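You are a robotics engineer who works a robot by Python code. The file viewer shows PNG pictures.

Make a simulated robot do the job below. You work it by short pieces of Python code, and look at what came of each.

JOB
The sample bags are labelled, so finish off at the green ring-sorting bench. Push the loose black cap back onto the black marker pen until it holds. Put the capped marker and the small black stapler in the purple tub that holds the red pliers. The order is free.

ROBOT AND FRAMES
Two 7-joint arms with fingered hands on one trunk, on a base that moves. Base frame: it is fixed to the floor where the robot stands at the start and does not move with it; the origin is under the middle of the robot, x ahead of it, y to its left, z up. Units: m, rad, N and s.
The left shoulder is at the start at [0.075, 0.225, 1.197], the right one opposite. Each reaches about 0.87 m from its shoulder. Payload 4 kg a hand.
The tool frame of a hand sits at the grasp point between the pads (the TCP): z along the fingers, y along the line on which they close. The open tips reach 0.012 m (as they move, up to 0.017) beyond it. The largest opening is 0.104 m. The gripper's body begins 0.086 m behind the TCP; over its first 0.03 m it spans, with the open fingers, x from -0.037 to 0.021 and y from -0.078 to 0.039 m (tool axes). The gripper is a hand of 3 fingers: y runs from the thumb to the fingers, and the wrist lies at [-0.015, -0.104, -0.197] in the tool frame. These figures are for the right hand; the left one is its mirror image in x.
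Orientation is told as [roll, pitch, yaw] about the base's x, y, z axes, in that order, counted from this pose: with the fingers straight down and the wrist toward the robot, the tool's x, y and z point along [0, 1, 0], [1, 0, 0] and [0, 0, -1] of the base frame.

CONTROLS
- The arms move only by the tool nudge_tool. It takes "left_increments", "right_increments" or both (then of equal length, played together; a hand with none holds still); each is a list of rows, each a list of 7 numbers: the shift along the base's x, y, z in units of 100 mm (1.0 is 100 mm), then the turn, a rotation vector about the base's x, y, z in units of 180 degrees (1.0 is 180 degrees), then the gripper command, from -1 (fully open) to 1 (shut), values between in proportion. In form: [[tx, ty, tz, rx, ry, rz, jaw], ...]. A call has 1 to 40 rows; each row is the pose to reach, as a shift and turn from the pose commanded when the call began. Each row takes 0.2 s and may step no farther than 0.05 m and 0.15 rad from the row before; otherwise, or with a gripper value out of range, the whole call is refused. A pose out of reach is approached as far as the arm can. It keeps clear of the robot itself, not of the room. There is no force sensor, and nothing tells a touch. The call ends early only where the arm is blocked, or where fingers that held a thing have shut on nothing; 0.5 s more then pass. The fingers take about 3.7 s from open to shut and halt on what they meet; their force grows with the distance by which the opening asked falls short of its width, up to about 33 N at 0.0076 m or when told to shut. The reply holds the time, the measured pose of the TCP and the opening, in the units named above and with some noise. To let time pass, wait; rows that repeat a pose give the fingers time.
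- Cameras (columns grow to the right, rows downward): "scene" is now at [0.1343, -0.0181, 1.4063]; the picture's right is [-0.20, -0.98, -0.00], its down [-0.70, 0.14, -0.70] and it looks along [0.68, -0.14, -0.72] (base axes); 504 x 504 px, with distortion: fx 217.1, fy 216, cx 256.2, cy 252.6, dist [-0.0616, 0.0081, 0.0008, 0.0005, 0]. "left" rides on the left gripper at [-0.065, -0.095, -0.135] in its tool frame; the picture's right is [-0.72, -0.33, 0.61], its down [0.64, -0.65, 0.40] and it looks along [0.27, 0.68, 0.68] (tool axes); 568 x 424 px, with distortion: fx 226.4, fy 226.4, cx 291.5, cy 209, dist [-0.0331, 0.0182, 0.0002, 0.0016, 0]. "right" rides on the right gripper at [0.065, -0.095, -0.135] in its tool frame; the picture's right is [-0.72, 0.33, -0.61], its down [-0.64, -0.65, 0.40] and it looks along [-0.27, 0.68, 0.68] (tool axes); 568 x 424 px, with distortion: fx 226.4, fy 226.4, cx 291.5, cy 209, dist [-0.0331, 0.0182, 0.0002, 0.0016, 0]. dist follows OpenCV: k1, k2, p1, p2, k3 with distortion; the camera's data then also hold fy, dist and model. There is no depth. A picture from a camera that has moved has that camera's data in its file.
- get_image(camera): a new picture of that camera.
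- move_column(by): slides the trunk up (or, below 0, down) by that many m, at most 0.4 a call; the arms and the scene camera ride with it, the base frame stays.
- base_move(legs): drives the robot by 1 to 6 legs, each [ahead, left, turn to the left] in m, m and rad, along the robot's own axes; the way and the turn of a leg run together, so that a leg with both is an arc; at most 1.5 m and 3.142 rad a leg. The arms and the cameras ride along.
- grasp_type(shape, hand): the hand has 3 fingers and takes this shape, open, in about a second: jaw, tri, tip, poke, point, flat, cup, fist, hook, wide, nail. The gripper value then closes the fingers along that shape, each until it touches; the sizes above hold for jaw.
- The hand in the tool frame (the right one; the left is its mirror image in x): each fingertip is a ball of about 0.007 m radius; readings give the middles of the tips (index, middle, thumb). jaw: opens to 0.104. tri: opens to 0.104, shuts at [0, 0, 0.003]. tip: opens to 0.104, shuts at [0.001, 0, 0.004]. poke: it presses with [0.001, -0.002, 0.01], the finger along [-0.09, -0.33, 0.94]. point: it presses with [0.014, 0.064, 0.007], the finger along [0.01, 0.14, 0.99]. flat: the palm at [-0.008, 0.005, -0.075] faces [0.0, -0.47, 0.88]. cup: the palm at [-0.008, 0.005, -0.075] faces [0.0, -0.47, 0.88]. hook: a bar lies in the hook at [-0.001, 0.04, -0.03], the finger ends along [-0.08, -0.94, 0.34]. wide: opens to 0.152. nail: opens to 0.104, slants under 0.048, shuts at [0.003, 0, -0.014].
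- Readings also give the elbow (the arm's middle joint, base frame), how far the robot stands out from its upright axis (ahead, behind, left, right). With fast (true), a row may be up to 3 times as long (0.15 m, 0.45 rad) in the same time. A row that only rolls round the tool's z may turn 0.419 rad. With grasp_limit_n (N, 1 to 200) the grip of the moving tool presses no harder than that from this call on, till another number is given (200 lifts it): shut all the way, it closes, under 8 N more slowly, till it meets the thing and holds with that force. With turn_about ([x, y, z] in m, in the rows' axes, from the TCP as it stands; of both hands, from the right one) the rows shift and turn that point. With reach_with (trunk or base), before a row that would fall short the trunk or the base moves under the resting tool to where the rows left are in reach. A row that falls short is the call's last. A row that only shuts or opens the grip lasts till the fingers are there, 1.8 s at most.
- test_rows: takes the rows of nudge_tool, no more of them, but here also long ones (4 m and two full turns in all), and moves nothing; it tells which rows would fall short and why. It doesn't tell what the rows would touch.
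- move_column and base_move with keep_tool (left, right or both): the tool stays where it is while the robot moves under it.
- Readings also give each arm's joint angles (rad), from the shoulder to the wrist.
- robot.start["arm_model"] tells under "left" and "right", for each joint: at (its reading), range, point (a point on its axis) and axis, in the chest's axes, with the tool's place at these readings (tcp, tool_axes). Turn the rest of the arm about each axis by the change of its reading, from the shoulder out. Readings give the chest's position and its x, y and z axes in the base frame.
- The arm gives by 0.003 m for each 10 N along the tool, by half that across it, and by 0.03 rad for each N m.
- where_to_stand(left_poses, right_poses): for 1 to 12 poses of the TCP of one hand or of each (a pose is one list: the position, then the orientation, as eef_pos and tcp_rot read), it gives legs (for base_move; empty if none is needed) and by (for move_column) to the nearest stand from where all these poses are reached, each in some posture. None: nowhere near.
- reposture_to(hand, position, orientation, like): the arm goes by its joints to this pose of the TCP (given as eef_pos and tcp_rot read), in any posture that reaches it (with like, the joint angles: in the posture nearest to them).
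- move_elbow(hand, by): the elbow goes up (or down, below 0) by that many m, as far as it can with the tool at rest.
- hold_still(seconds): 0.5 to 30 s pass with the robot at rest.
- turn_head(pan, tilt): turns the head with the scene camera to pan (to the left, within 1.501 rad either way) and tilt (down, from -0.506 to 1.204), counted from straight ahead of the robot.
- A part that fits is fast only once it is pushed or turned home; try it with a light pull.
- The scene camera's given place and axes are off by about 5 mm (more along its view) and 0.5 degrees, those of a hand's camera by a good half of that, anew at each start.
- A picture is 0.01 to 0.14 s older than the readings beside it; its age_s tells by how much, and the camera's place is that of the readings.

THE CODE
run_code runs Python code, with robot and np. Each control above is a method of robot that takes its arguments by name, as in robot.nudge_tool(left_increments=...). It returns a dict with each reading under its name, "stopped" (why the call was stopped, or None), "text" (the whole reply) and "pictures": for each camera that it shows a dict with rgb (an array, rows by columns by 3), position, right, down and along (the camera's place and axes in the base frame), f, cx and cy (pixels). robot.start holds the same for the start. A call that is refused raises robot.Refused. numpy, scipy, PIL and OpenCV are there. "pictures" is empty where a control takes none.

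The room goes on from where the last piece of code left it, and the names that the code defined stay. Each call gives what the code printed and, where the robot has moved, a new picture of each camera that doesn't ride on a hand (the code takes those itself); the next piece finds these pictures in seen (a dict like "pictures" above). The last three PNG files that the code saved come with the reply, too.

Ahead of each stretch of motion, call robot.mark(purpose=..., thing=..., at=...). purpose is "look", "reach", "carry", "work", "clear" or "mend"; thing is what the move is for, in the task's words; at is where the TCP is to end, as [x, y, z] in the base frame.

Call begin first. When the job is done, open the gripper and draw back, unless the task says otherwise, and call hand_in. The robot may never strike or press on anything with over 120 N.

Request:
begin()

```text
The code runs in /workdir/runs/start0.
time: 0.0
left_eef_pos: [0.4635, 0.1408, 0.9653]
left_tcp_rot: [-0.001, 0.002, 0.0]
left_gripper_width: 0.1037
left_shape: jaw
left_fingertips: [[-0.0058, 0.059, 0.0035], [0.0108, 0.0589, 0.0031], [-0.0003, -0.0584, 0.003]]
left_joint angles: [0.265, -0.07, -0.147, 2.388, -0.175, -2.007, 0.103]
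left_elbow: [0.181, 0.1908, 0.895]
right_eef_pos: [0.4683, -0.1998, 0.9787]
right_tcp_rot: [-0.002, 0.002, 0.001]
right_gripper_width: 0.1038
right_shape: jaw
right_fingertips: [[0.0061, 0.0578, 0.0032], [-0.0117, 0.0592, 0.0045], [0.0009, -0.0586, 0.0018]]
right_joint angles: [0.417, 0.859, -0.319, 2.409, 0.644, -1.773, 0.892]
right_elbow: [0.2163, -0.4516, 1.0145]
trunk travel left (down, up): [-0.612, 0.328]
robot x, y, heading: [-0.0029, -0.0007, 0.003]
stands out: [0.545, 0.347, 0.307, 0.527]
chest position: [0.0026, -0.001, 1.1959]
chest axes: [[1.0, 0.0, -0.0019], [0.0, 1.0, 0.0009], [0.0019, -0.0009, 1.0]]
head pan, tilt: [-0.202, 0.796]
at 0 s; pictures: scene
```

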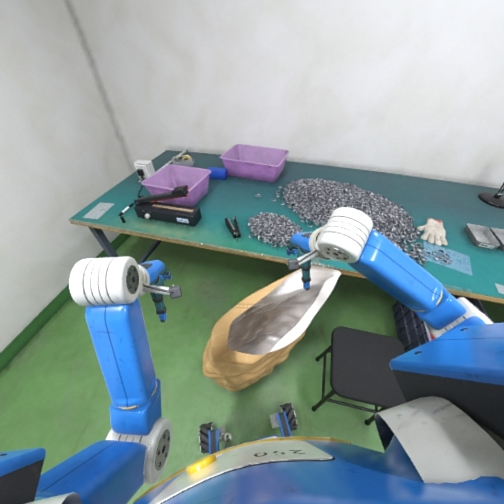

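```python
import cv2, json
from PIL import Image
S=robot.start
print({k:v for k,v in S.items() if k not in ('pictures','text')})
p=S['pictures']['scene']
print({k:v for k,v in p.items() if k!='rgb'})
def save(p,name,box=None,scale=2):
    im=p['rgb'] if isinstance(p,dict) else p
    im=np.asarray(im).astype(np.uint8)
    if box is not None:
        x0,y0,x1,y1=box; im=im[y0:y1,x0:x1]
    im=cv2.resize(im,None,fx=scale,fy=scale,interpolation=cv2.INTER_CUBIC)
    Image.fromarray(im).save(name)
save(p,'a.png',(60,130,320,270),5)
l=robot.get_image(camera='left'); r=robot.get_image(camera='right')
print(l.keys(), l['pictures']['left'].keys())
save(l['pictures']['left'],'l.png'); save(r['pictures']['right'],'r.png')
```

```text
{'stopped': None, 'time': 0.0, 'left_eef_pos': [0.4635, 0.1408, 0.9653], 'left_tcp_rot': [-0.001, 0.002, 0.0], 'left_gripper_width': 0.1037, 'left_shape': 'jaw', 'left_fingertips': [[-0.0058, 0.059, 0.0035], [0.0108, 0.0589, 0.0031], [-0.0003, -0.0584, 0.003]], 'left_joint angles': [0.265, -0.07, -0.147, 2.388, -0.175, -2.007, 0.103], 'left_elbow': [0.181, 0.1908, 0.895], 'right_eef_pos': [0.4683, -0.1998, 0.9787], 'right_tcp_rot': [-0.002, 0.002, 0.001], 'right_gripper_width': 0.1038, 'right_shape': 'jaw', 'right_fingertips': [[0.0061, 0.0578, 0.0032], [-0.0117, 0.0592, 0.0045], [0.0009, -0.0586, 0.0018]], 'right_joint angles': [0.417, 0.859, -0.319, 2.409, 0.644, -1.773, 0.892], 'right_elbow': [0.2163, -0.4516, 1.0145], 'trunk travel left (down, up)': [-0.612, 0.328], 'robot x, y, heading': [-0.0029, -0.0007, 0.003], 'stands out': [0.545, 0.347, 0.307, 0.527], 'chest position': [0.0026, -0.001, 1.1959], 'chest axes': [[1.0, 0.0, -0.0019], [0.0, 1.0, 0.0009], [0.0019, -0.0009, 1.0]], 'head pan, tilt': [-0.202, 0.796], 'arm_model': {'left': {'at': [0.26546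, -0.06981, -0.14573, 2.38848, -0.17453, -2.00678, 0.10315], 'range': [[-1.15192, 2.96706], [-0.40143, 2.56563], [-2.56563, 2.56563], [0.03491, 2.51327], [-2.86234, 2.86234], [-2.00713, 2.00713], [-3.00197, 3.00197]], 'point': [[0.0677, 0.1561, 0.0009], [0.0731, 0.2259, 0.0015], [0.0968, 0.2182, -0.0912], [0.1802, 0.1936, -0.2998], [0.2533, 0.1776, -0.2237], [0.3541, 0.1575, -0.0319], [0.3873, 0.1575, -0.0758]], 'axis': [[0.0006, -0.9556, -0.2946], [0.9645, -0.0773, 0.2526], [-0.2465, 0.0803, 0.9658], [-0.234, -0.972, 0.0211], [-0.4633, 0.0924, -0.8813], [-0.082, -0.9947, -0.0612], [-0.6041, 0.0008, 0.7969]], 'slides': [False, False, False, False, False, False, False], 'tcp': [0.4591, 0.1422, -0.2289], 'tool_axes': [[-0.0001, 1.0, -0.001], [1.0, 0.0001, 0.0029], [0.0029, -0.001, -1.0]]}, 'right': {'at': [0.41696, 0.85835, -0.31852, 2.40925, 0.64368, -1.77256, 0.89117], 'range': [[-1.15192, 2.96706], [-0.40143, 2.56563], [-2.56563, 2.56563], [0.03491, 2.51327], [-2.86234, 2.86234], [-2.00713, 2.00713], [-3.00197, 3.00197]], 'point': [[0.0677, -0.1539, 0.0011], [0.076, -0.2234, 0.0029], [0.1091, -0.294, -0.053], [0.2144, -0.4491, -0.1793], [0.2799, -0.3786, -0.1334], [0.3603, -0.2126, -0.0179], [0.3935, -0.2126, -0.0617]], 'axis': [[-0.0006, -0.9551, 0.2964], [-0.9136, -0.12, -0.3885], [0.3446, -0.7358, -0.5829], [0.0811, -0.5953, 0.7994], [0.3691, 0.7629, 0.5307], [0.6205, -0.6274, 0.4705], [0.6039, -0.0004, -0.7971]], 'slides': [False, False, False, False, False, False, False], 'tcp': [0.4652, -0.1976, -0.2149], 'tool_axes': [[-0.0009, 1.0, -0.0012], [1.0, 0.0009, 0.0026], [0.0026, -0.0012, -1.0]]}}}
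{'position': array([ 0.1343, -0.0181,  1.4063]), 'right': array([-2.010e-01, -9.796e-01, -5.000e-04]), 'down': array([-0.7009,  0.1442, -0.6986]), 'along': array([ 0.6844, -0.14  , -0.7155]), 'f': 217.1, 'cx': 256.2, 'cy': 252.6, 'fy': 216.0, 'dist': array([-0.0616,  0.0081,  0.0008,  0.0005,  0.    ]), 'model': 'radial', 'age_s': 0.113}
dict_keys(['stopped', 'text', 'taken', 'pictures']) dict_keys(['position', 'right', 'down', 'along', 'f', 'cx', 'cy', 'fy', 'dist', 'model', 'age_s', 'rgb'])
at 0 s; pictures: a.png, l.png, r.png
```

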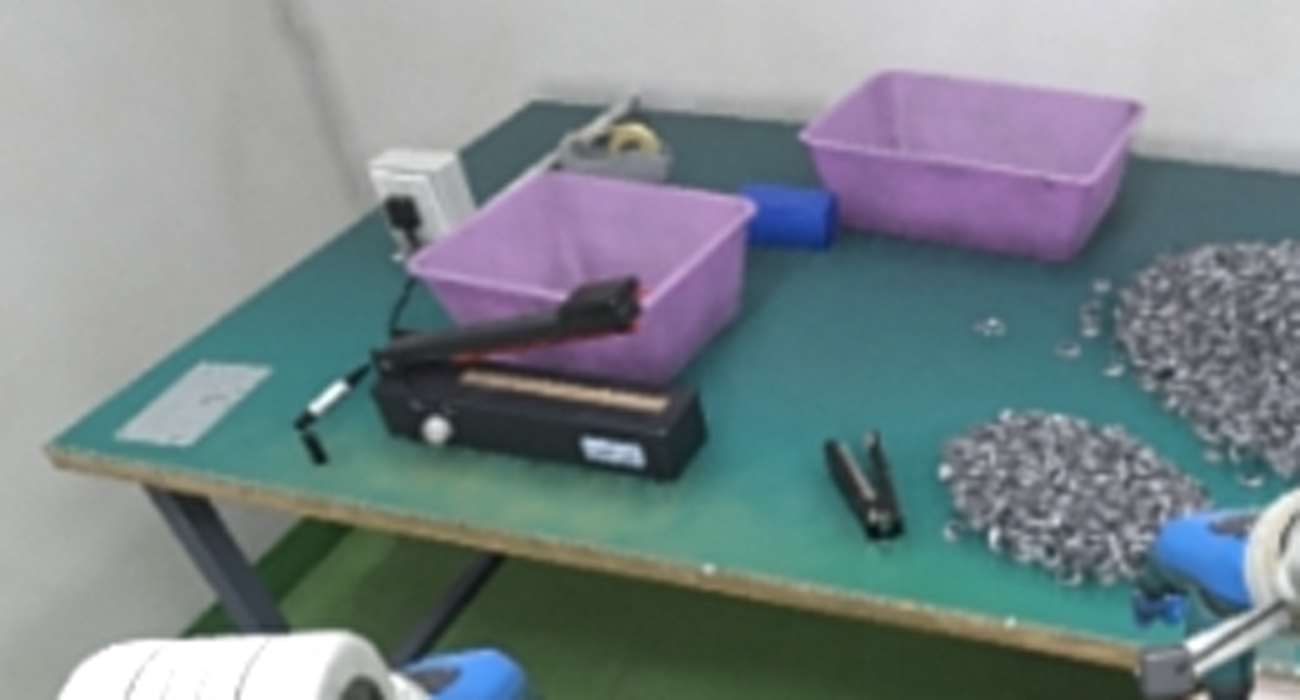

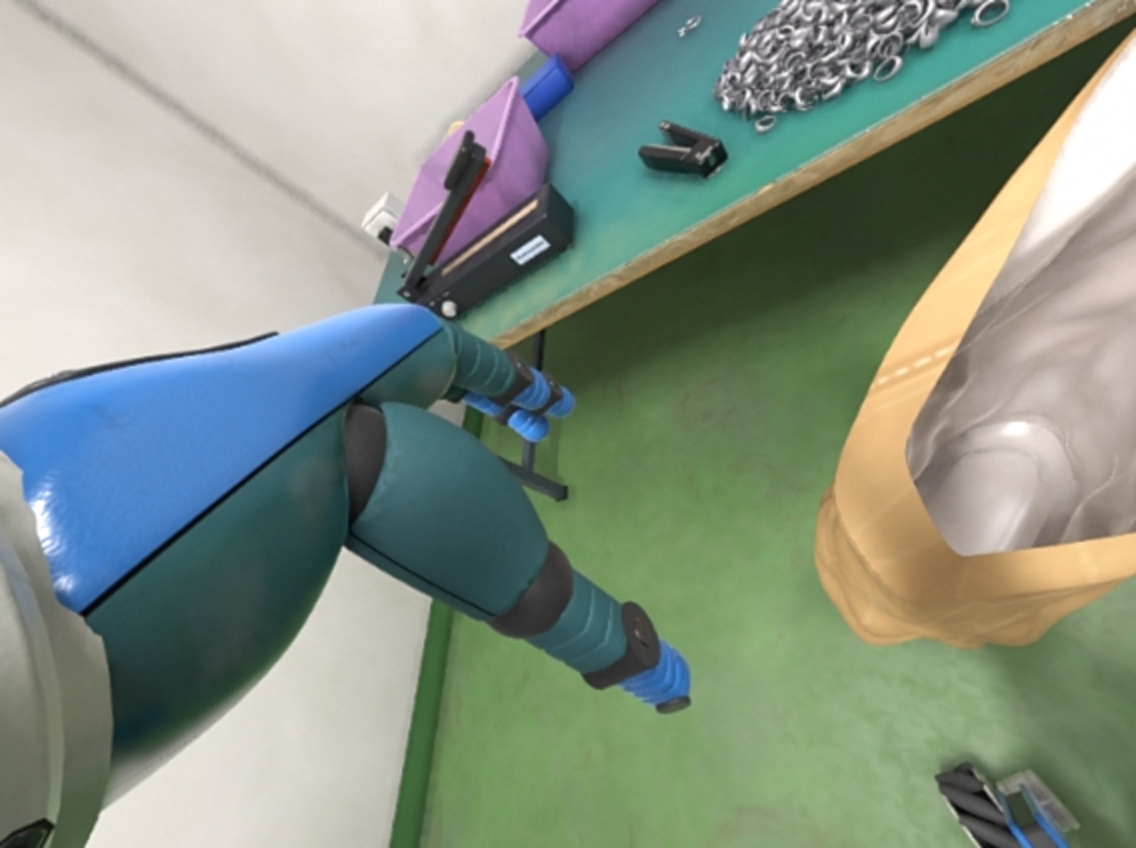

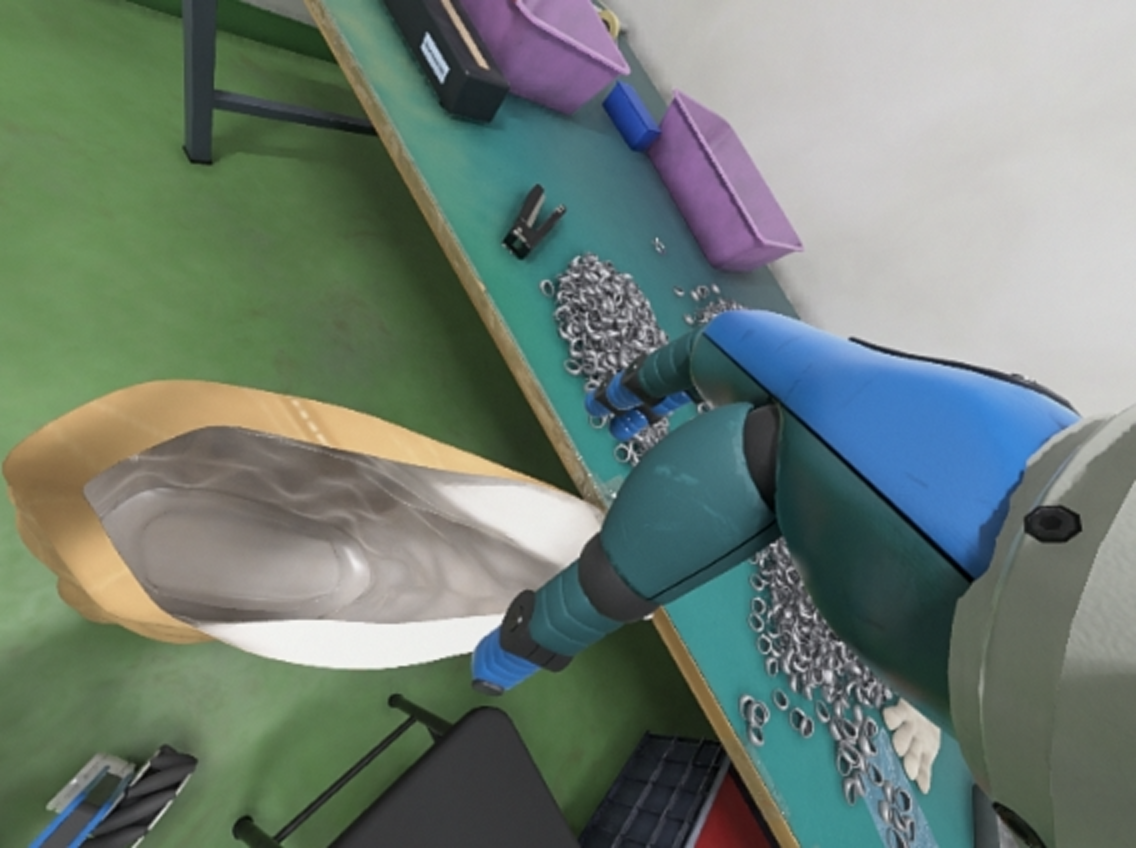

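```python
def K(p): return np.array([[p['f'],0,p['cx']],[0,p.get('fy',p['f']),p['cy']],[0,0,1.]])
def Rc(p): return np.array([p['right'],p['down'],p['along']],float).T
def ray(p,u,v):
    n=cv2.undistortPointsIter(np.array([[[u,v]]],float),K(p),np.array(p['dist'],float),None,None,(3,100,1e-9))[0,0]
    d=Rc(p)@np.array([n[0],n[1],1.]); return np.array(p['position'],float),d/np.linalg.norm(d)
def onz(p,u,v,z):
    o,d=ray(p,u,v); return o+d*(z-o[2])/d[2]
def proj(p,X):
    X=np.atleast_2d(np.array(X,float)); c=(X-np.array(p['position']))@Rc(p)
    return cv2.projectPoints(c,np.zeros(3),np.zeros(3),K(p),np.array(p['dist'],float))[0][:,0]
def tri(*obs):
    A=np.zeros((3,3));b=np.zeros(3);rs=[]
    for p,u,v in obs:
        o,d=ray(p,u,v);M=np.eye(3)-np.outer(d,d);A+=M;b+=M@o;rs.append((o,M))
    X=np.linalg.solve(A,b); return X,[round(float(np.linalg.norm(M@(X-o))),4) for o,M in rs]
def z2(x,y,box=(0,0),s=2): return (box[0]+(x+.5)/s-.5, box[1]+(y+.5)/s-.5)
np.set_printoptions(precision=4,suppress=True)
P0=p;L0=l['pictures']['left'];R0=r['pictures']['right']
B=(60,130)
print('ring',tri((P0,*z2(990,326,B,5)),(L0,*z2(690,26)),(R0,*z2(658,244))))
print('ring2',tri((P0,*z2(955,530,B,5)),(L0,*z2(765,123)),(R0,*z2(547,287))))
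print('edge chip',tri((P0,*z2(709,569,B,5)),(L0,*z2(767,188)),(R0,*z2(482,287))))
print('sealer corner',tri((P0,*z2(673,482,B,5)),(L0,*z2(572,245)),(R0,*z2(453,120))))
print('tub1 corner',tri((P0,*z2(755,203,B,5)),(L0,*z2(517,78)),(R0,*z2(629,70))))
```

```text
ring (array([ 1.1803, -0.2433,  0.7727]), [0.003, 0.0032, 0.0042])
ring2 (array([ 0.854 , -0.1437,  0.769 ]), [0.0039, 0.0031, 0.0039])
edge chip (array([ 0.6365, -0.0275,  0.9065]), [0.0877, 0.0201, 0.0828])
sealer corner (array([1.0232, 0.107 , 0.7395]), [0.009, 0.0066, 0.0056])
tub1 corner (array([ 1.3113, -0.0078,  0.8823]), [0.0049, 0.0032, 0.0039])
at 0 s; pictures: none, as the robot has not moved
```

```python
zt=0.762
for n,(x,y),z in [('corner FL',(46,447),zt),('edge',(709,569),zt),('edge2',(1010,622),zt),('corner BL',(535,100),zt),('marker a',(300,425),zt+.008),('marker b',(368,365),zt+.008),('cap a',(308,435),zt+.008),('cap b',(322,462),zt+.008),('stap back',(884,535),zt+.01),('stap l',(830,442),zt+.01),('stap r',(872,435),zt+.01),('sealer FL',(385,435),zt),('sealer FR',(673,482),zt),('sealer BR',(707,437),zt),
 ('tub1 FL',(410,265),.885),('tub1 BL',(548,172),.885),('tub1 BR',(755,203),.885),('tub1 FR',(645,297),.885),('tub2 FL',(803,135),.885),('tub2 FR',(1090,182),.885),('tub2 BR',(1143,104),.885),('tub2 BL',(885,72),.885)]:
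    print(n,onz(P0,*z2(x,y,B,5),z))
print('edge far right',onz(P0,500,297,zt))
for n,(u,v),z in [('sack',(205,372),0),('sack',(235,390),0),('sack',(270,370),0),('sack top L',(212,335),.3),('wheel L',(208,424),.1),('wheel R',(288,404),.1),('wall',(0,378),0),('wall',(70,300),0),('chair',(315,408),0)]:
    print(n,onz(P0,u,v,z))
print('leg',onz(R0,*z2(198,160),0),onz(L0,*z2(562,495),0))
save(P0,'a.png',None,2)
```

```text
corner FL [1.1877 0.7595 0.762 ]
edge [0.8537 0.078  0.762 ]
edge2 [ 0.7382 -0.1643  0.762 ]
corner BL [2.0557 0.335  0.762 ]
marker a [1.152  0.4874 0.77  ]
marker b [1.2551 0.439  0.77  ]
cap a [1.1315 0.4747 0.77  ]
cap b [1.0803 0.4496 0.77  ]
stap back [ 0.8557 -0.0766  0.772 ]
stap l [ 1.0024 -0.044   0.772 ]
stap r [ 1.0054 -0.0855  0.772 ]
sealer FL [1.1256 0.4001 0.762 ]
sealer FR [0.984  0.1087 0.762 ]
sealer BR [1.0502 0.0751 0.762 ]
tub1 FL [1.2423 0.3515 0.885 ]
tub1 BL [1.4436 0.2298 0.885 ]
tub1 BR [ 1.3024 -0.0032  0.885 ]
tub1 FR [1.118  0.1113 0.885 ]
tub2 FL [ 1.4821 -0.0703  0.885 ]
tub2 FR [ 1.2784 -0.3751  0.885 ]
tub2 BR [ 1.4957 -0.5069  0.885 ]
tub2 BL [ 1.68   -0.1982  0.885 ]
edge far right [ 0.3464 -0.9765  0.762 ]
sack [0.5616 0.207  0.    ]
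sack [0.432  0.0446 0.    ]
sack [ 0.4967 -0.1757  0.    ]
sack top L [0.6461 0.1138 0.3   ]
wheel L [0.2881 0.1901 0.1   ]
wheel R [ 0.2928 -0.2146  0.1   ]
wall [0.7381 1.4708 0.    ]
wall [1.2659 1.2281 0.    ]
chair [ 0.2553 -0.3676  0.    ]
leg [1.2596 0.6954 0.    ] [1.2685 0.708  0.    ]
at 0 s; pictures: a.png
```

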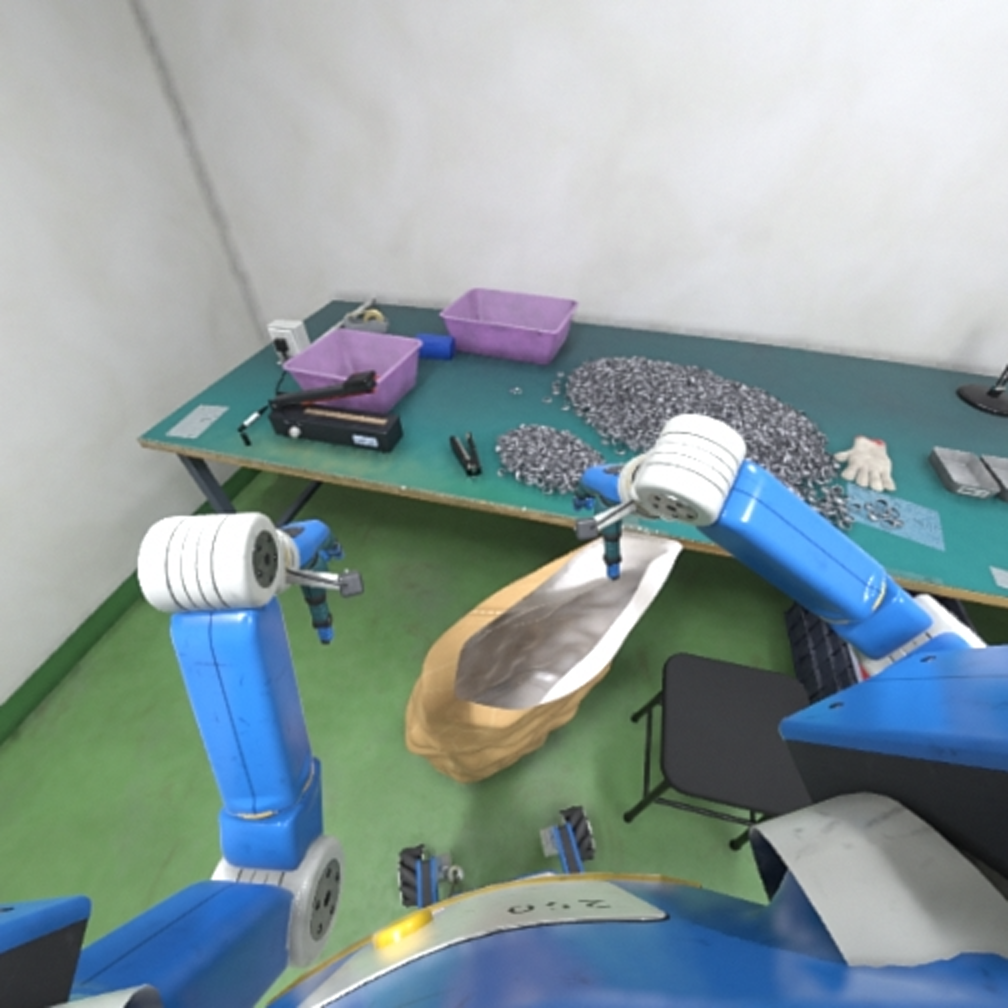

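```python
H=-0.451
nA=np.array([np.cos(H),np.sin(H),0]);nB=np.array([-np.sin(H),np.cos(H),0]);EZ=np.array([0,0,1.])
RB=np.array([nA,nB,EZ]).T
def tob(X): return np.asarray(X)@RB
def fromb(x): return RB@np.asarray(x,float)
print('sack rim',[ (tob(X),e) for X,e in [tri((P0,*z2(457,700)),(L0,*z2(958,555)),(R0,*z2(85,487))),tri((P0,*z2(470,637)),(L0,*z2(908,445)),(R0,*z2(205,427)))]])
for z in (0,.1,.2,.3,.4):
    print(z,tob(onz(P0,*z2(406,735),z)),tob(onz(L0,*z2(817,540),z)),tob(onz(L0,*z2(850,430),z)),tob(onz(P0,*z2(465,781),z)),onz(P0,*z2(465,781),z))
robot.mark(purpose='look',thing='floor on the way to the bench',at=S['left_eef_pos'])
r=robot.turn_head(pan=1.15,tilt=0.85)
print(r['text'])
```

```text
sack rim [(array([0.3946, 0.2191, 0.5834]), [0.0044, 0.0019, 0.0051]), (array([0.4777, 0.2196, 0.6574]), [0.0071, 0.0051, 0.0032])]
0 [0.4367 0.4549 0.    ] [0.5686 0.4375 0.    ] [0.8057 0.3129 0.    ] [0.3642 0.2432 0.    ] [0.4338 0.0601 0.    ]
0.1 [0.4148 0.4255 0.1   ] [0.544  0.4186 0.1   ] [0.7595 0.3053 0.1   ] [0.3475 0.2289 0.1   ] [0.4125 0.0546 0.1   ]
0.2 [0.3929 0.3962 0.2   ] [0.5194 0.3997 0.2   ] [0.7133 0.2977 0.2   ] [0.3307 0.2146 0.2   ] [0.3912 0.049  0.2   ]
0.3 [0.371  0.3669 0.3   ] [0.4947 0.3807 0.3   ] [0.6671 0.2901 0.3   ] [0.314  0.2003 0.3   ] [0.3699 0.0434 0.3   ]
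0.4 [0.3491 0.3375 0.4   ] [0.4701 0.3618 0.4   ] [0.621  0.2825 0.4   ] [0.2973 0.186  0.4   ] [0.3486 0.0379 0.4   ]
time: 1.9
left_eef_pos: [0.4637, 0.1412, 0.9651]
left_tcp_rot: [0.001, 0.002, 0.0]
left_gripper_width: 0.1037
left_shape: jaw
left_fingertips: [[-0.0058, 0.059, 0.0035], [0.0108, 0.0589, 0.0031], [-0.0003, -0.0584, 0.003]]
left_joint angles: [0.267, -0.07, -0.145, 2.388, -0.175, -2.007, 0.103]
left_elbow: [0.181, 0.1908, 0.895]
right_eef_pos: [0.4685, -0.1996, 0.9786]
right_tcp_rot: [0.0, 0.002, -0.001]
right_gripper_width: 0.1038
right_shape: jaw
right_fingertips: [[0.0061, 0.0578, 0.0032], [-0.0117, 0.0592, 0.0045], [0.0009, -0.0586, 0.0018]]
right_joint angles: [0.417, 0.857, -0.318, 2.409, 0.644, -1.773, 0.89]
right_elbow: [0.2176, -0.4522, 1.016]
trunk travel left (down, up): [-0.612, 0.328]
robot x, y, heading: [-0.0029, -0.0007, 0.003]
stands out: [0.545, 0.347, 0.307, 0.527]
chest position: [0.0026, -0.0009, 1.1959]
chest axes: [[1.0, 0.0, -0.0019], [0.0, 1.0, 0.0009], [0.0019, -0.0009, 1.0]]
head pan, tilt: [1.15, 0.85]
at 2 s; pictures: scene
```

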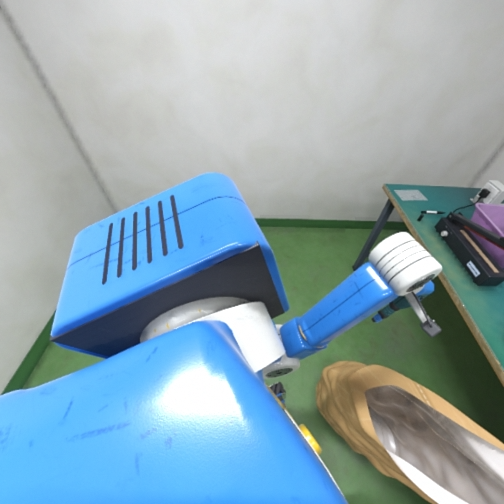

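```python
P1=seen['scene']
print('back wall',tob(onz(P1,22,388,0)),tob(onz(P1,50,345,0)))
print('left wall',tob(onz(P1,270,226,0)),tob(onz(P1,360,229,0)))
for z in (0,.1,.2,.3):
    print(z,[ (tob(onz(P1,u,v,z))[:2],onz(P1,u,v,z)[:2]) for u,v in [(316,400),(322,372),(345,361),(380,366),(350,448)]])
save(P1,'a.png',(374,160,504,300),7)
```

```text
back wall [-1.3426  0.2296  0.    ] [-1.3257  0.4841  0.    ]
left wall [0.1274 1.6803 0.    ] [0.9964 1.667  0.    ]
0 [(array([0.3651, 0.2631]), array([0.4433, 0.0776])), (array([0.4197, 0.4068]), array([0.555 , 0.1832])), (array([0.5697, 0.4702]), array([0.7177, 0.1749])), (array([0.7775, 0.4424]), array([0.8926, 0.0592])), (array([0.5075, 0.0554]), array([ 0.4809, -0.1714]))]
0.1 [(array([0.3423, 0.2516]), array([0.4178, 0.0772])), (array([0.393 , 0.3851]), array([0.5216, 0.1753])), (array([0.5323, 0.444 ]), array([0.6726, 0.1675])), (array([0.7253, 0.4181]), array([0.835 , 0.0602])), (array([0.4746, 0.0587]), array([ 0.4527, -0.154 ]))]
0.2 [(array([0.3195, 0.2401]), array([0.3923, 0.0769])), (array([0.3663, 0.3634]), array([0.4881, 0.1674])), (array([0.4949, 0.4177]), array([0.6275, 0.1602])), (array([0.6731, 0.3939]), array([0.7775, 0.0611])), (array([0.4416, 0.0621]), array([ 0.4245, -0.1366]))]
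0.3 [(array([0.2967, 0.2287]), array([0.3667, 0.0765])), (array([0.3396, 0.3417]), array([0.4546, 0.1595])), (array([0.4575, 0.3915]), array([0.5824, 0.1529])), (array([0.6209, 0.3696]), array([0.7199, 0.062 ])), (array([0.4086, 0.0654]), array([ 0.3963, -0.1192]))]
at 2 s; pictures: a.png
```

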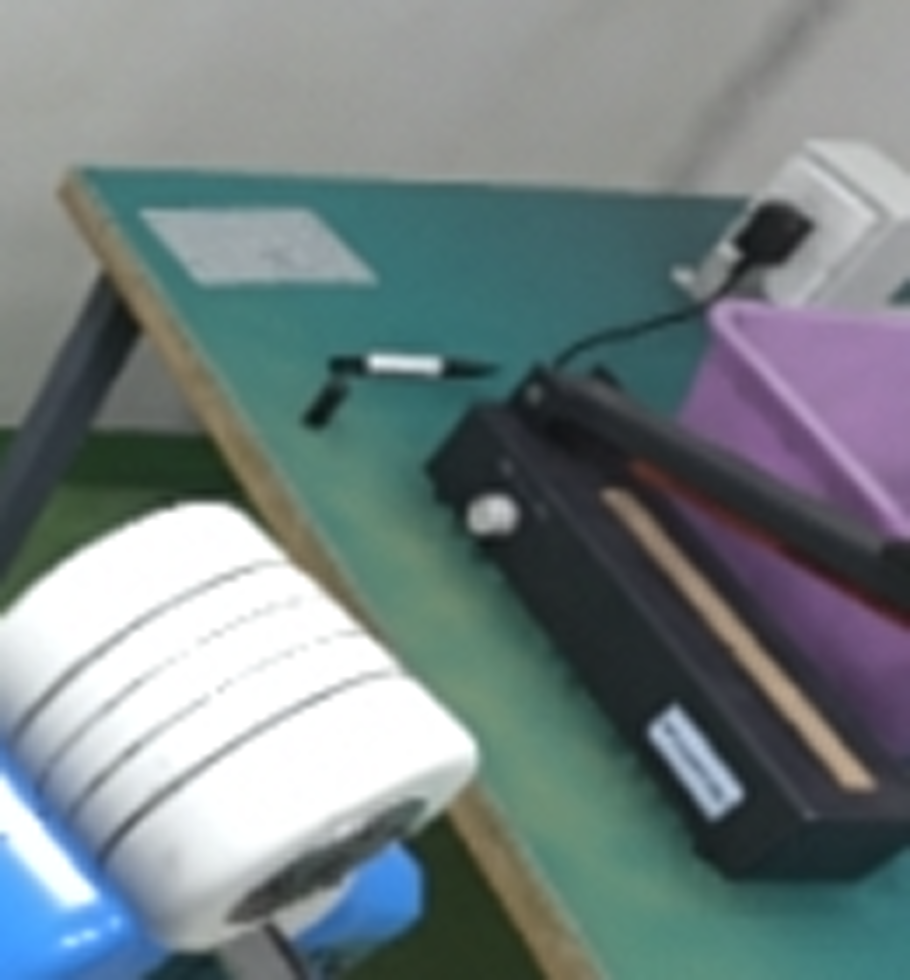

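```python
X,e=tri((P0,*z2(635,280,B,5)),(L0,*z2(470,133)));print('handle',tob(X),e)
robot.mark(purpose='reach',thing='black marker pen',at=list(fromb([0.79,0.96,1.065])))
robot.turn_head(pan=0.0,tilt=0.85)
robot.move_column(by=0.10)
r=robot.base_move(legs=[[0,0.85,-0.454],[0.51,0,0]])
print(r['text']); print(tob([*r['robot x, y, heading'][:2],0]))
L1=robot.get_image(camera='left')['pictures']['left'];R1=robot.get_image(camera='right')['pictures']['right'];P2=robot.get_image(camera='scene')['pictures']['scene']
save(P2,'a.png',(100,80,420,340),4);save(L1,'l.png');save(R1,'r.png')
```

```text
handle [0.8712 0.5348 0.9547] [0.0014, 0.0014]
time: 12.7
left_eef_pos: [1.1275, 0.5137, 1.0656]
left_tcp_rot: [0.002, 0.001, -0.454]
left_gripper_width: 0.1037
left_shape: jaw
left_fingertips: [[-0.0058, 0.059, 0.0035], [0.0108, 0.0589, 0.0031], [-0.0003, -0.0584, 0.003]]
left_joint angles: [0.267, -0.07, -0.145, 2.389, -0.176, -2.011, 0.101]
left_elbow: [0.8993, 0.6807, 0.9955]
right_eef_pos: [0.9824, 0.2062, 1.0789]
right_tcp_rot: [0.002, 0.002, -0.454]
right_gripper_width: 0.1038
right_shape: jaw
right_fingertips: [[0.0061, 0.0578, 0.0032], [-0.0117, 0.0592, 0.0045], [0.0009, -0.0586, 0.0018]]
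right_joint angles: [0.417, 0.859, -0.318, 2.41, 0.646, -1.773, 0.894]
right_elbow: [0.646, 0.0901, 1.1135]
trunk travel left (down, up): [-0.711, 0.229]
robot x, y, heading: [0.6495, 0.5889, -0.456]
stands out: [0.544, 0.345, 0.297, 0.528]
chest position: [0.6512, 0.5889, 1.296]
chest axes: [[0.8991, -0.4377, -0.0008], [0.4377, 0.8991, 0.0009], [0.0003, -0.0012, 1.0]]
head pan, tilt: [0.002, 0.85]
[0.3279 0.8131 0.    ]
at 13 s; pictures: scene, a.png, l.png, r.png
```

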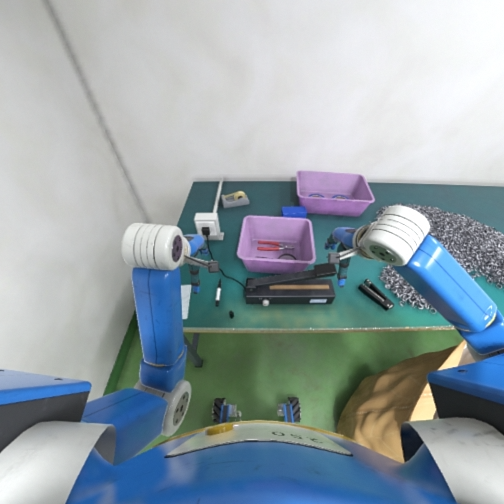

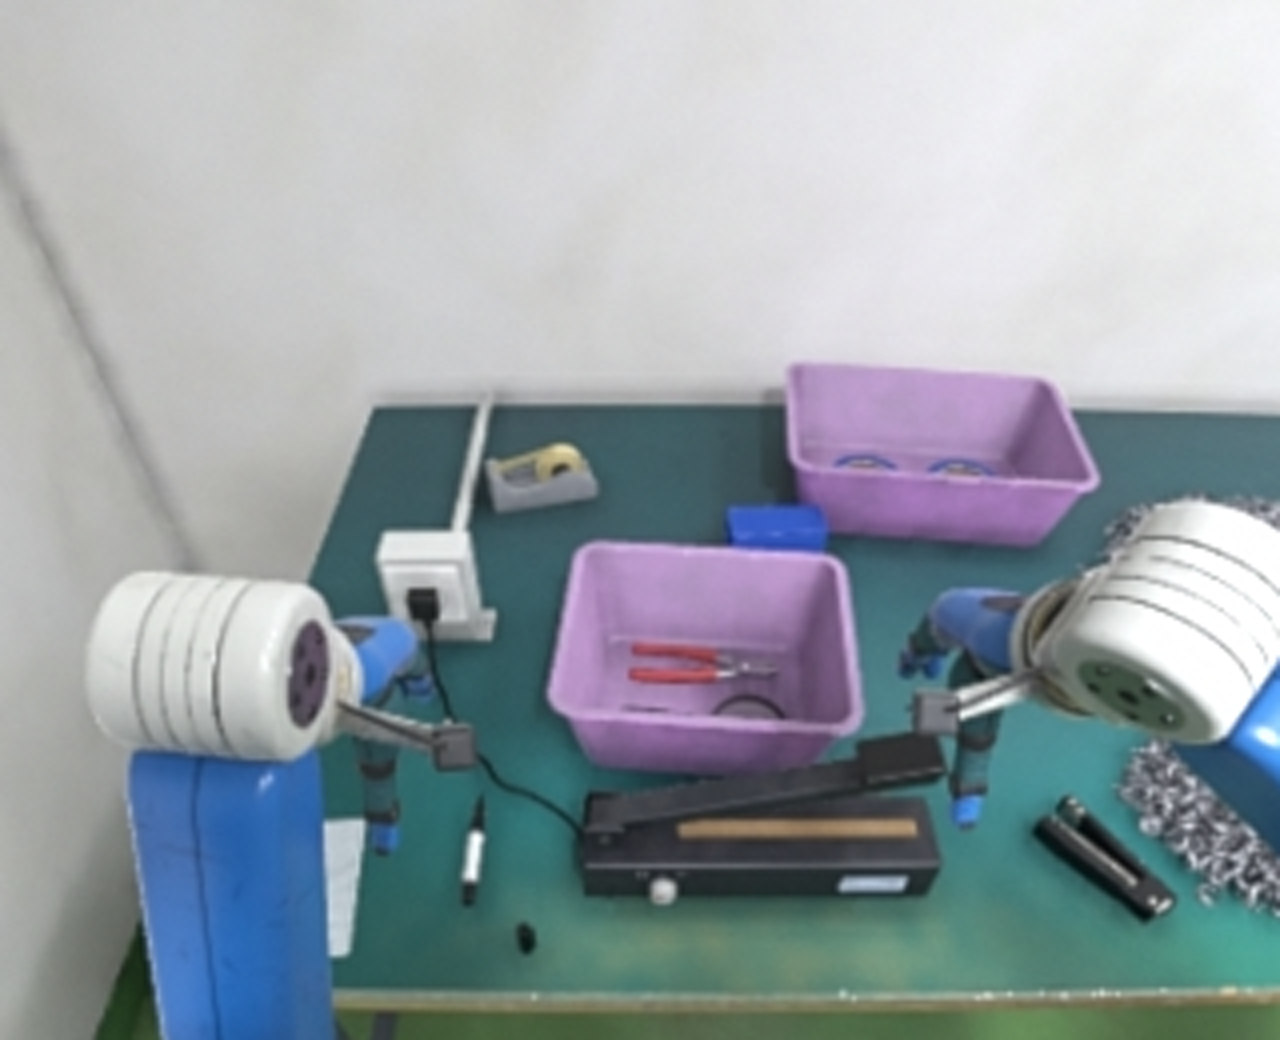

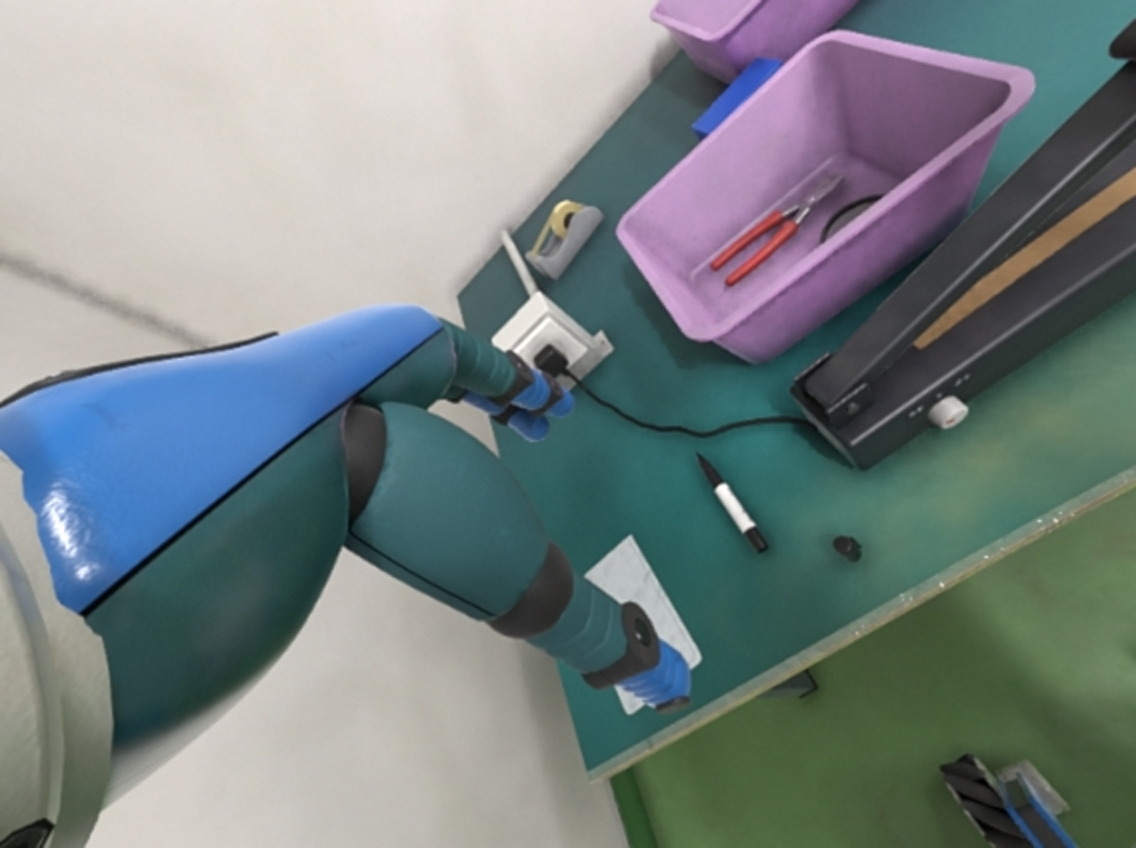

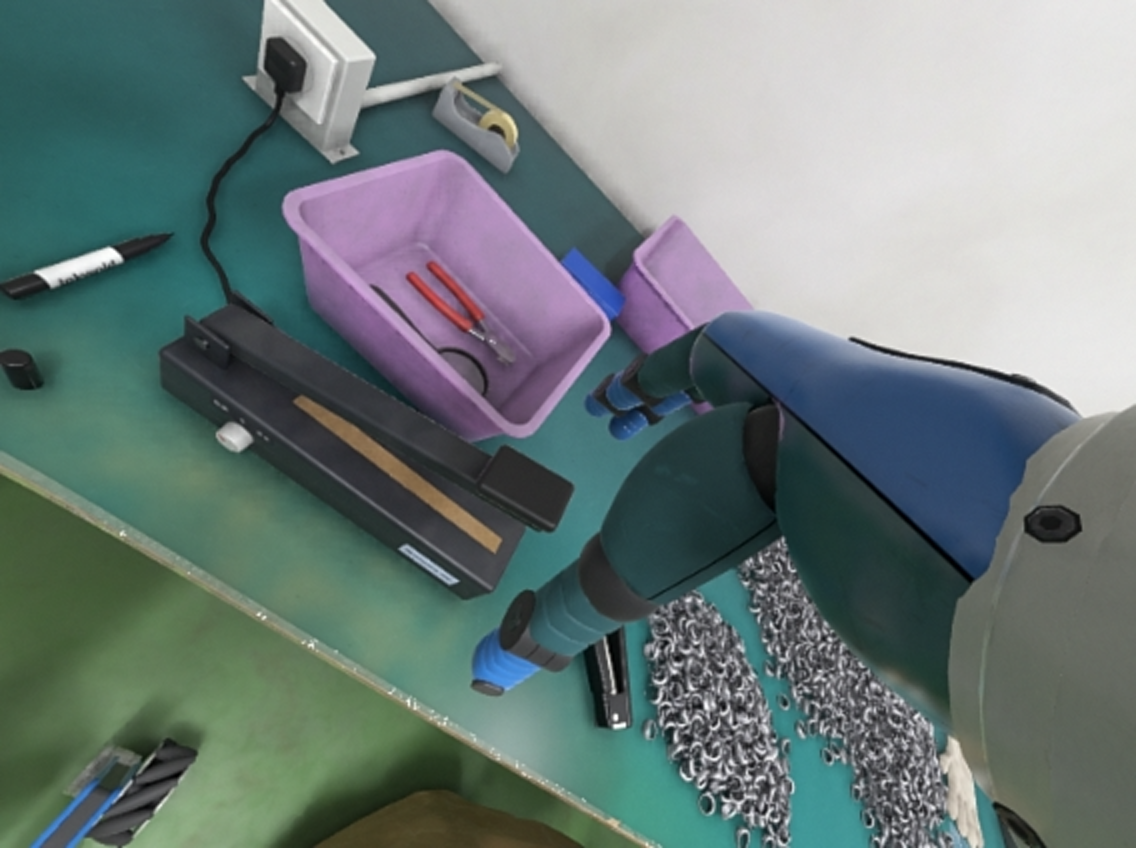

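```python
def snap(cam,n=6):
    ps=[robot.get_image(camera=cam)['pictures'][cam] for i in range(n)]
    q=dict(ps[-1]); q['rgb']=np.mean([np.asarray(x['rgb'],float) for x in ps],0)
    for k in ('position','right','down','along'): q[k]=np.mean([x[k] for x in ps],0)
    return q
def crop(p,box,s,g=1.0,interp=cv2.INTER_CUBIC):
    x0,y0,x1,y1=box; im=np.asarray(p['rgb'],np.float32)[y0:y1,x0:x1]
    im=255*(im/255)**g
    return np.clip(cv2.resize(im,None,fx=s,fy=s,interpolation=interp),0,255).astype(np.uint8)
def put(name,*ims):
    h=max(i.shape[0] for i in ims)
    Image.fromarray(np.hstack([np.pad(i,((0,h-i.shape[0]),(0,0),(0,0))) for i in ims])).save(name)
L1=snap('left');R1=snap('right');P2=snap('scene')
put('a.png',crop(L1,(408,258,440,290),15,.5),crop(R1,(0,168,32,200),15,.5),crop(P2,(216,298,248,330),15,.5))
put('b.png',crop(L1,(335,218,395,286),10,.6),crop(R1,(0,100,95,168),10,.6))
put('c.png',crop(P2,(345,265,405,325),8,.6),crop(R1,(275,310,335,370),8,.6),crop(L0,(310,45,370,105),8,.6),crop(R0,(237,80,297,140),8,.6))
```

```text
at 13 s; pictures: a.png, b.png, c.png
```

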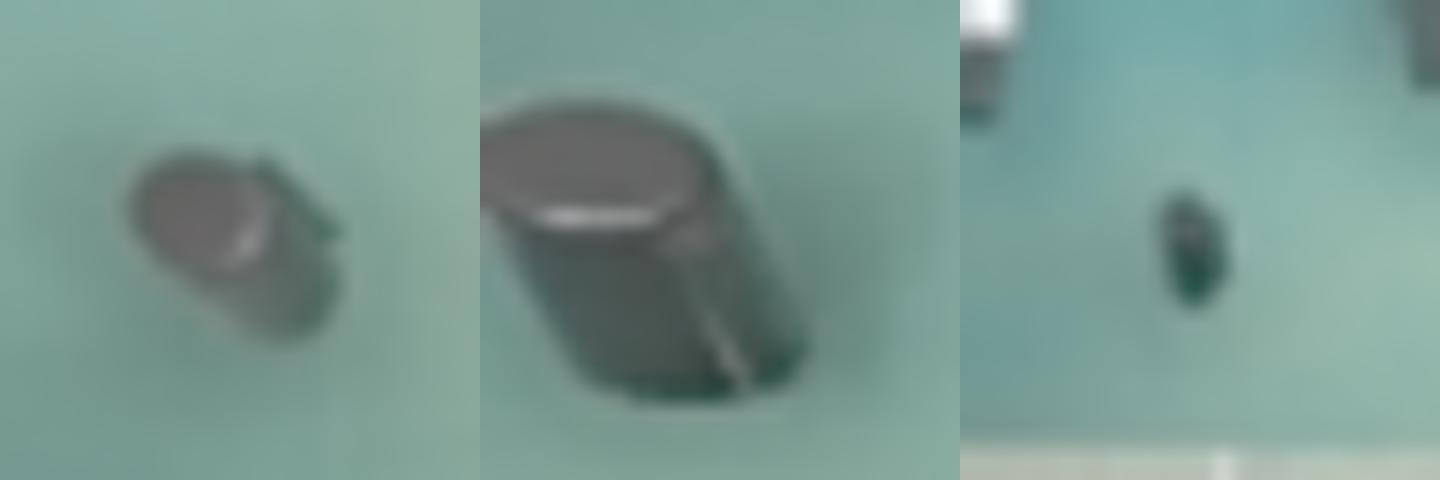

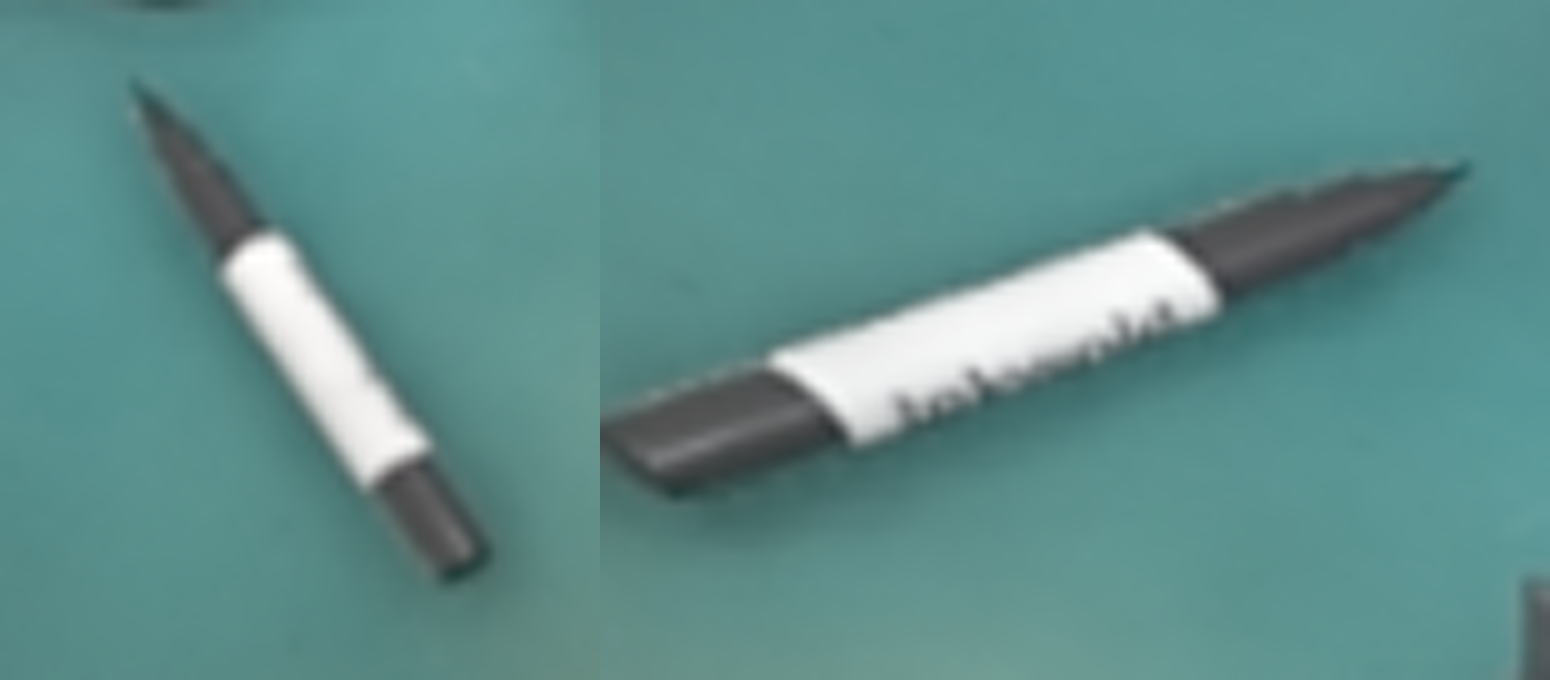

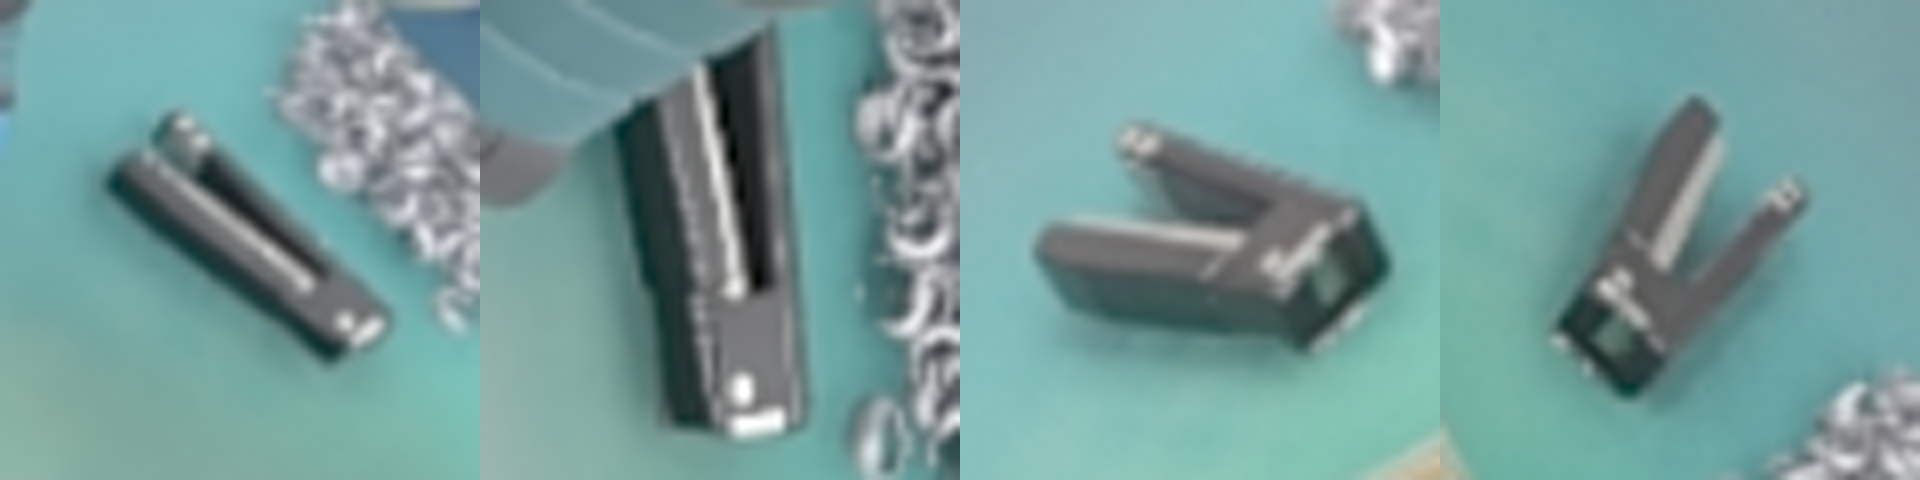

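```python
def T(n,*obs):
    X,e=tri(*obs);print(n,tob(X),e);return tob(X)
bl=(408,258);br=(0,168);bp=(216,298)
T('cap top',(L1,*z2(197,208,bl,15)),(R1,*z2(590-480,162,br,15)),(P2,*z2(1187-960,222,bp,15)))
T('cap top LR',(L1,*z2(197,208,bl,15)),(R1,*z2(590-480,162,br,15)))
T('cap bot',(L1,*z2(275,290,bl,15)),(R1,*z2(690-480,348,br,15)))
T('cap bot all',(L1,*z2(275,290,bl,15)),(R1,*z2(690-480,348,br,15)),(P0,*z2(320,460,B,5)),(P2,*z2(1195-960,280,bp,15)))
ml=(335,218);mr=(0,100)
T('nib',(L1,*z2(133,80,ml,10)),(R1,*z2(1472-600,166,mr,10)))
T('label f',(L1,*z2(250,250,ml,10)),(R1,*z2(1185-600,268,mr,10)))
T('label b',(L1,*z2(398,470,ml,10)),(R1,*z2(812-600,402,mr,10)))
T('end',(L1,*z2(467,567,ml,10)),(R1,*z2(632-600,462,mr,10)))
print('dia',np.linalg.norm(onz(L1,*z2(365,490,ml,10),.77)-onz(L1,*z2(432,447,ml,10),.77)))
print('cap dia',np.linalg.norm(onz(L1,*z2(160,258,bl,15),.8)-onz(L1,*z2(235,160,bl,15),.8)))
print('clip',tob(onz(L1,*z2(262,165,bl,15),.8)),tob(onz(L1,*z2(197,208,bl,15),.8)))
bp2=(100,80)
T('knob',(L1,*z2(952,415)),(R1,*z2(231,438)),(P2,*z2(662,893,bp2,4)))
T('socket foot',(L1,*z2(613,349)),(R1,*z2(332,163)))
T('plier h1',(L1,*z2(713,267)),(R1,*z2(431,264)),(P2,*z2(633,650,bp2,4)))
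T('plier h2',(L1,*z2(728,283)),(R1,*z2(411,275)),(P2,*z2(630,675,bp2,4)))
T('plier tip',(L1,*z2(840,178)),(R1,*z2(512,361)),(P2,*z2(778,670,bp2,4)))
T('tub FL',(L1,*z2(697,338)),(R1,*z2(286,200)),(P2,*z2(553,708,bp2,4)))
T('tub FR',(L1,*z2(1031,76)),(R1,*z2(520,435)),(P2,*z2(858,727,bp2,4)))
T('tub BL',(L1,*z2(619,230)),(R1,*z2(446,152)),(P2,*z2(582,546,bp2,4)))
T('tub BR',(L1,*z2(835,32)),(R1,*z2(609,326)),(P2,*z2(840,554,bp2,4)))
T('handle',(R1,*z2(574,484)),(P2,*z2(938,733,bp2,4)))
T('sealer FL top',(L1,*z2(850,450)),(R1,*z2(161,350)))
T('stap pin',(P2,*z2(344,320,(345,265),8)),(R1,*z2(741-480,388,(275,310),8)),(L0,*z2(1275-960,263,(310,45),8)),(R0,*z2(1615-1440,280,(237,80),8)))
T('stap anvil',(P2,*z2(187,132,(345,265),8)),(L0,*z2(1140-960,142,(310,45),8)),(R0,*z2(1783-1440,195,(237,80),8)))
T('stap nose',(P2,*z2(128,160,(345,265),8)),(L0,*z2(1045-960,238,(310,45),8)),(R0,*z2(1698-1440,103,(237,80),8)))
```

```text
cap top [0.8094 0.9041 0.7811] [0.0016, 0.0008, 0.0018]
cap top LR [0.8092 0.9031 0.7849] [0.0004, 0.0004]
cap bot [0.8086 0.9036 0.7471] [0.0004, 0.0004]
cap bot all [0.8063 0.9053 0.7483] [0.0023, 0.0032, 0.0063, 0.0013]
nib [0.9803 0.9612 0.7555] [0.0019, 0.0019]
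label f [0.9287 0.9617 0.7564] [0.0018, 0.0018]
label b [0.8745 0.9636 0.7529] [0.0008, 0.0008]
end [0.8519 0.9634 0.7533] [0.0003, 0.0003]
dia 0.015239349692237078
cap dia 0.012823897221952442
clip [0.8055 0.8948 0.8   ] [0.8055 0.9026 0.8   ]
knob [0.8413 0.7781 0.7893] [0.0017, 0.0011, 0.0027]
socket foot [1.2125 0.9742 0.7514] [0.0038, 0.0038]
plier h1 [1.1795 0.7998 0.7635] [0.0059, 0.0035, 0.0066]
plier h2 [1.1395 0.8036 0.7626] [0.0052, 0.003, 0.0064]
plier tip [1.1338 0.6367 0.7744] [0.004, 0.0031, 0.0034]
tub FL [0.9979 0.8804 0.8736] [0.0051, 0.0013, 0.006]
tub FR [0.9545 0.602  0.8938] [0.0066, 0.004, 0.0033]
tub BL [1.2247 0.8596 0.8791] [0.0047, 0.0049, 0.0028]
tub BR [1.184  0.5773 0.8927] [0.0033, 0.0058, 0.0082]
handle [1.0364 0.4783 0.7769] [0.0002, 0.0002]
sealer FL top [0.8564 0.85   0.814 ] [0.0005, 0.0005]
stap pin [0.8325 0.3202 0.7771] [0.0032, 0.0033, 0.0054, 0.0039]
stap anvil [0.9444 0.3577 0.7754] [0.003, 0.0065, 0.0039]
stap nose [0.9262 0.3953 0.7768] [0.0021, 0.0059, 0.0043]
at 13 s; pictures: none, as the robot has not moved
```

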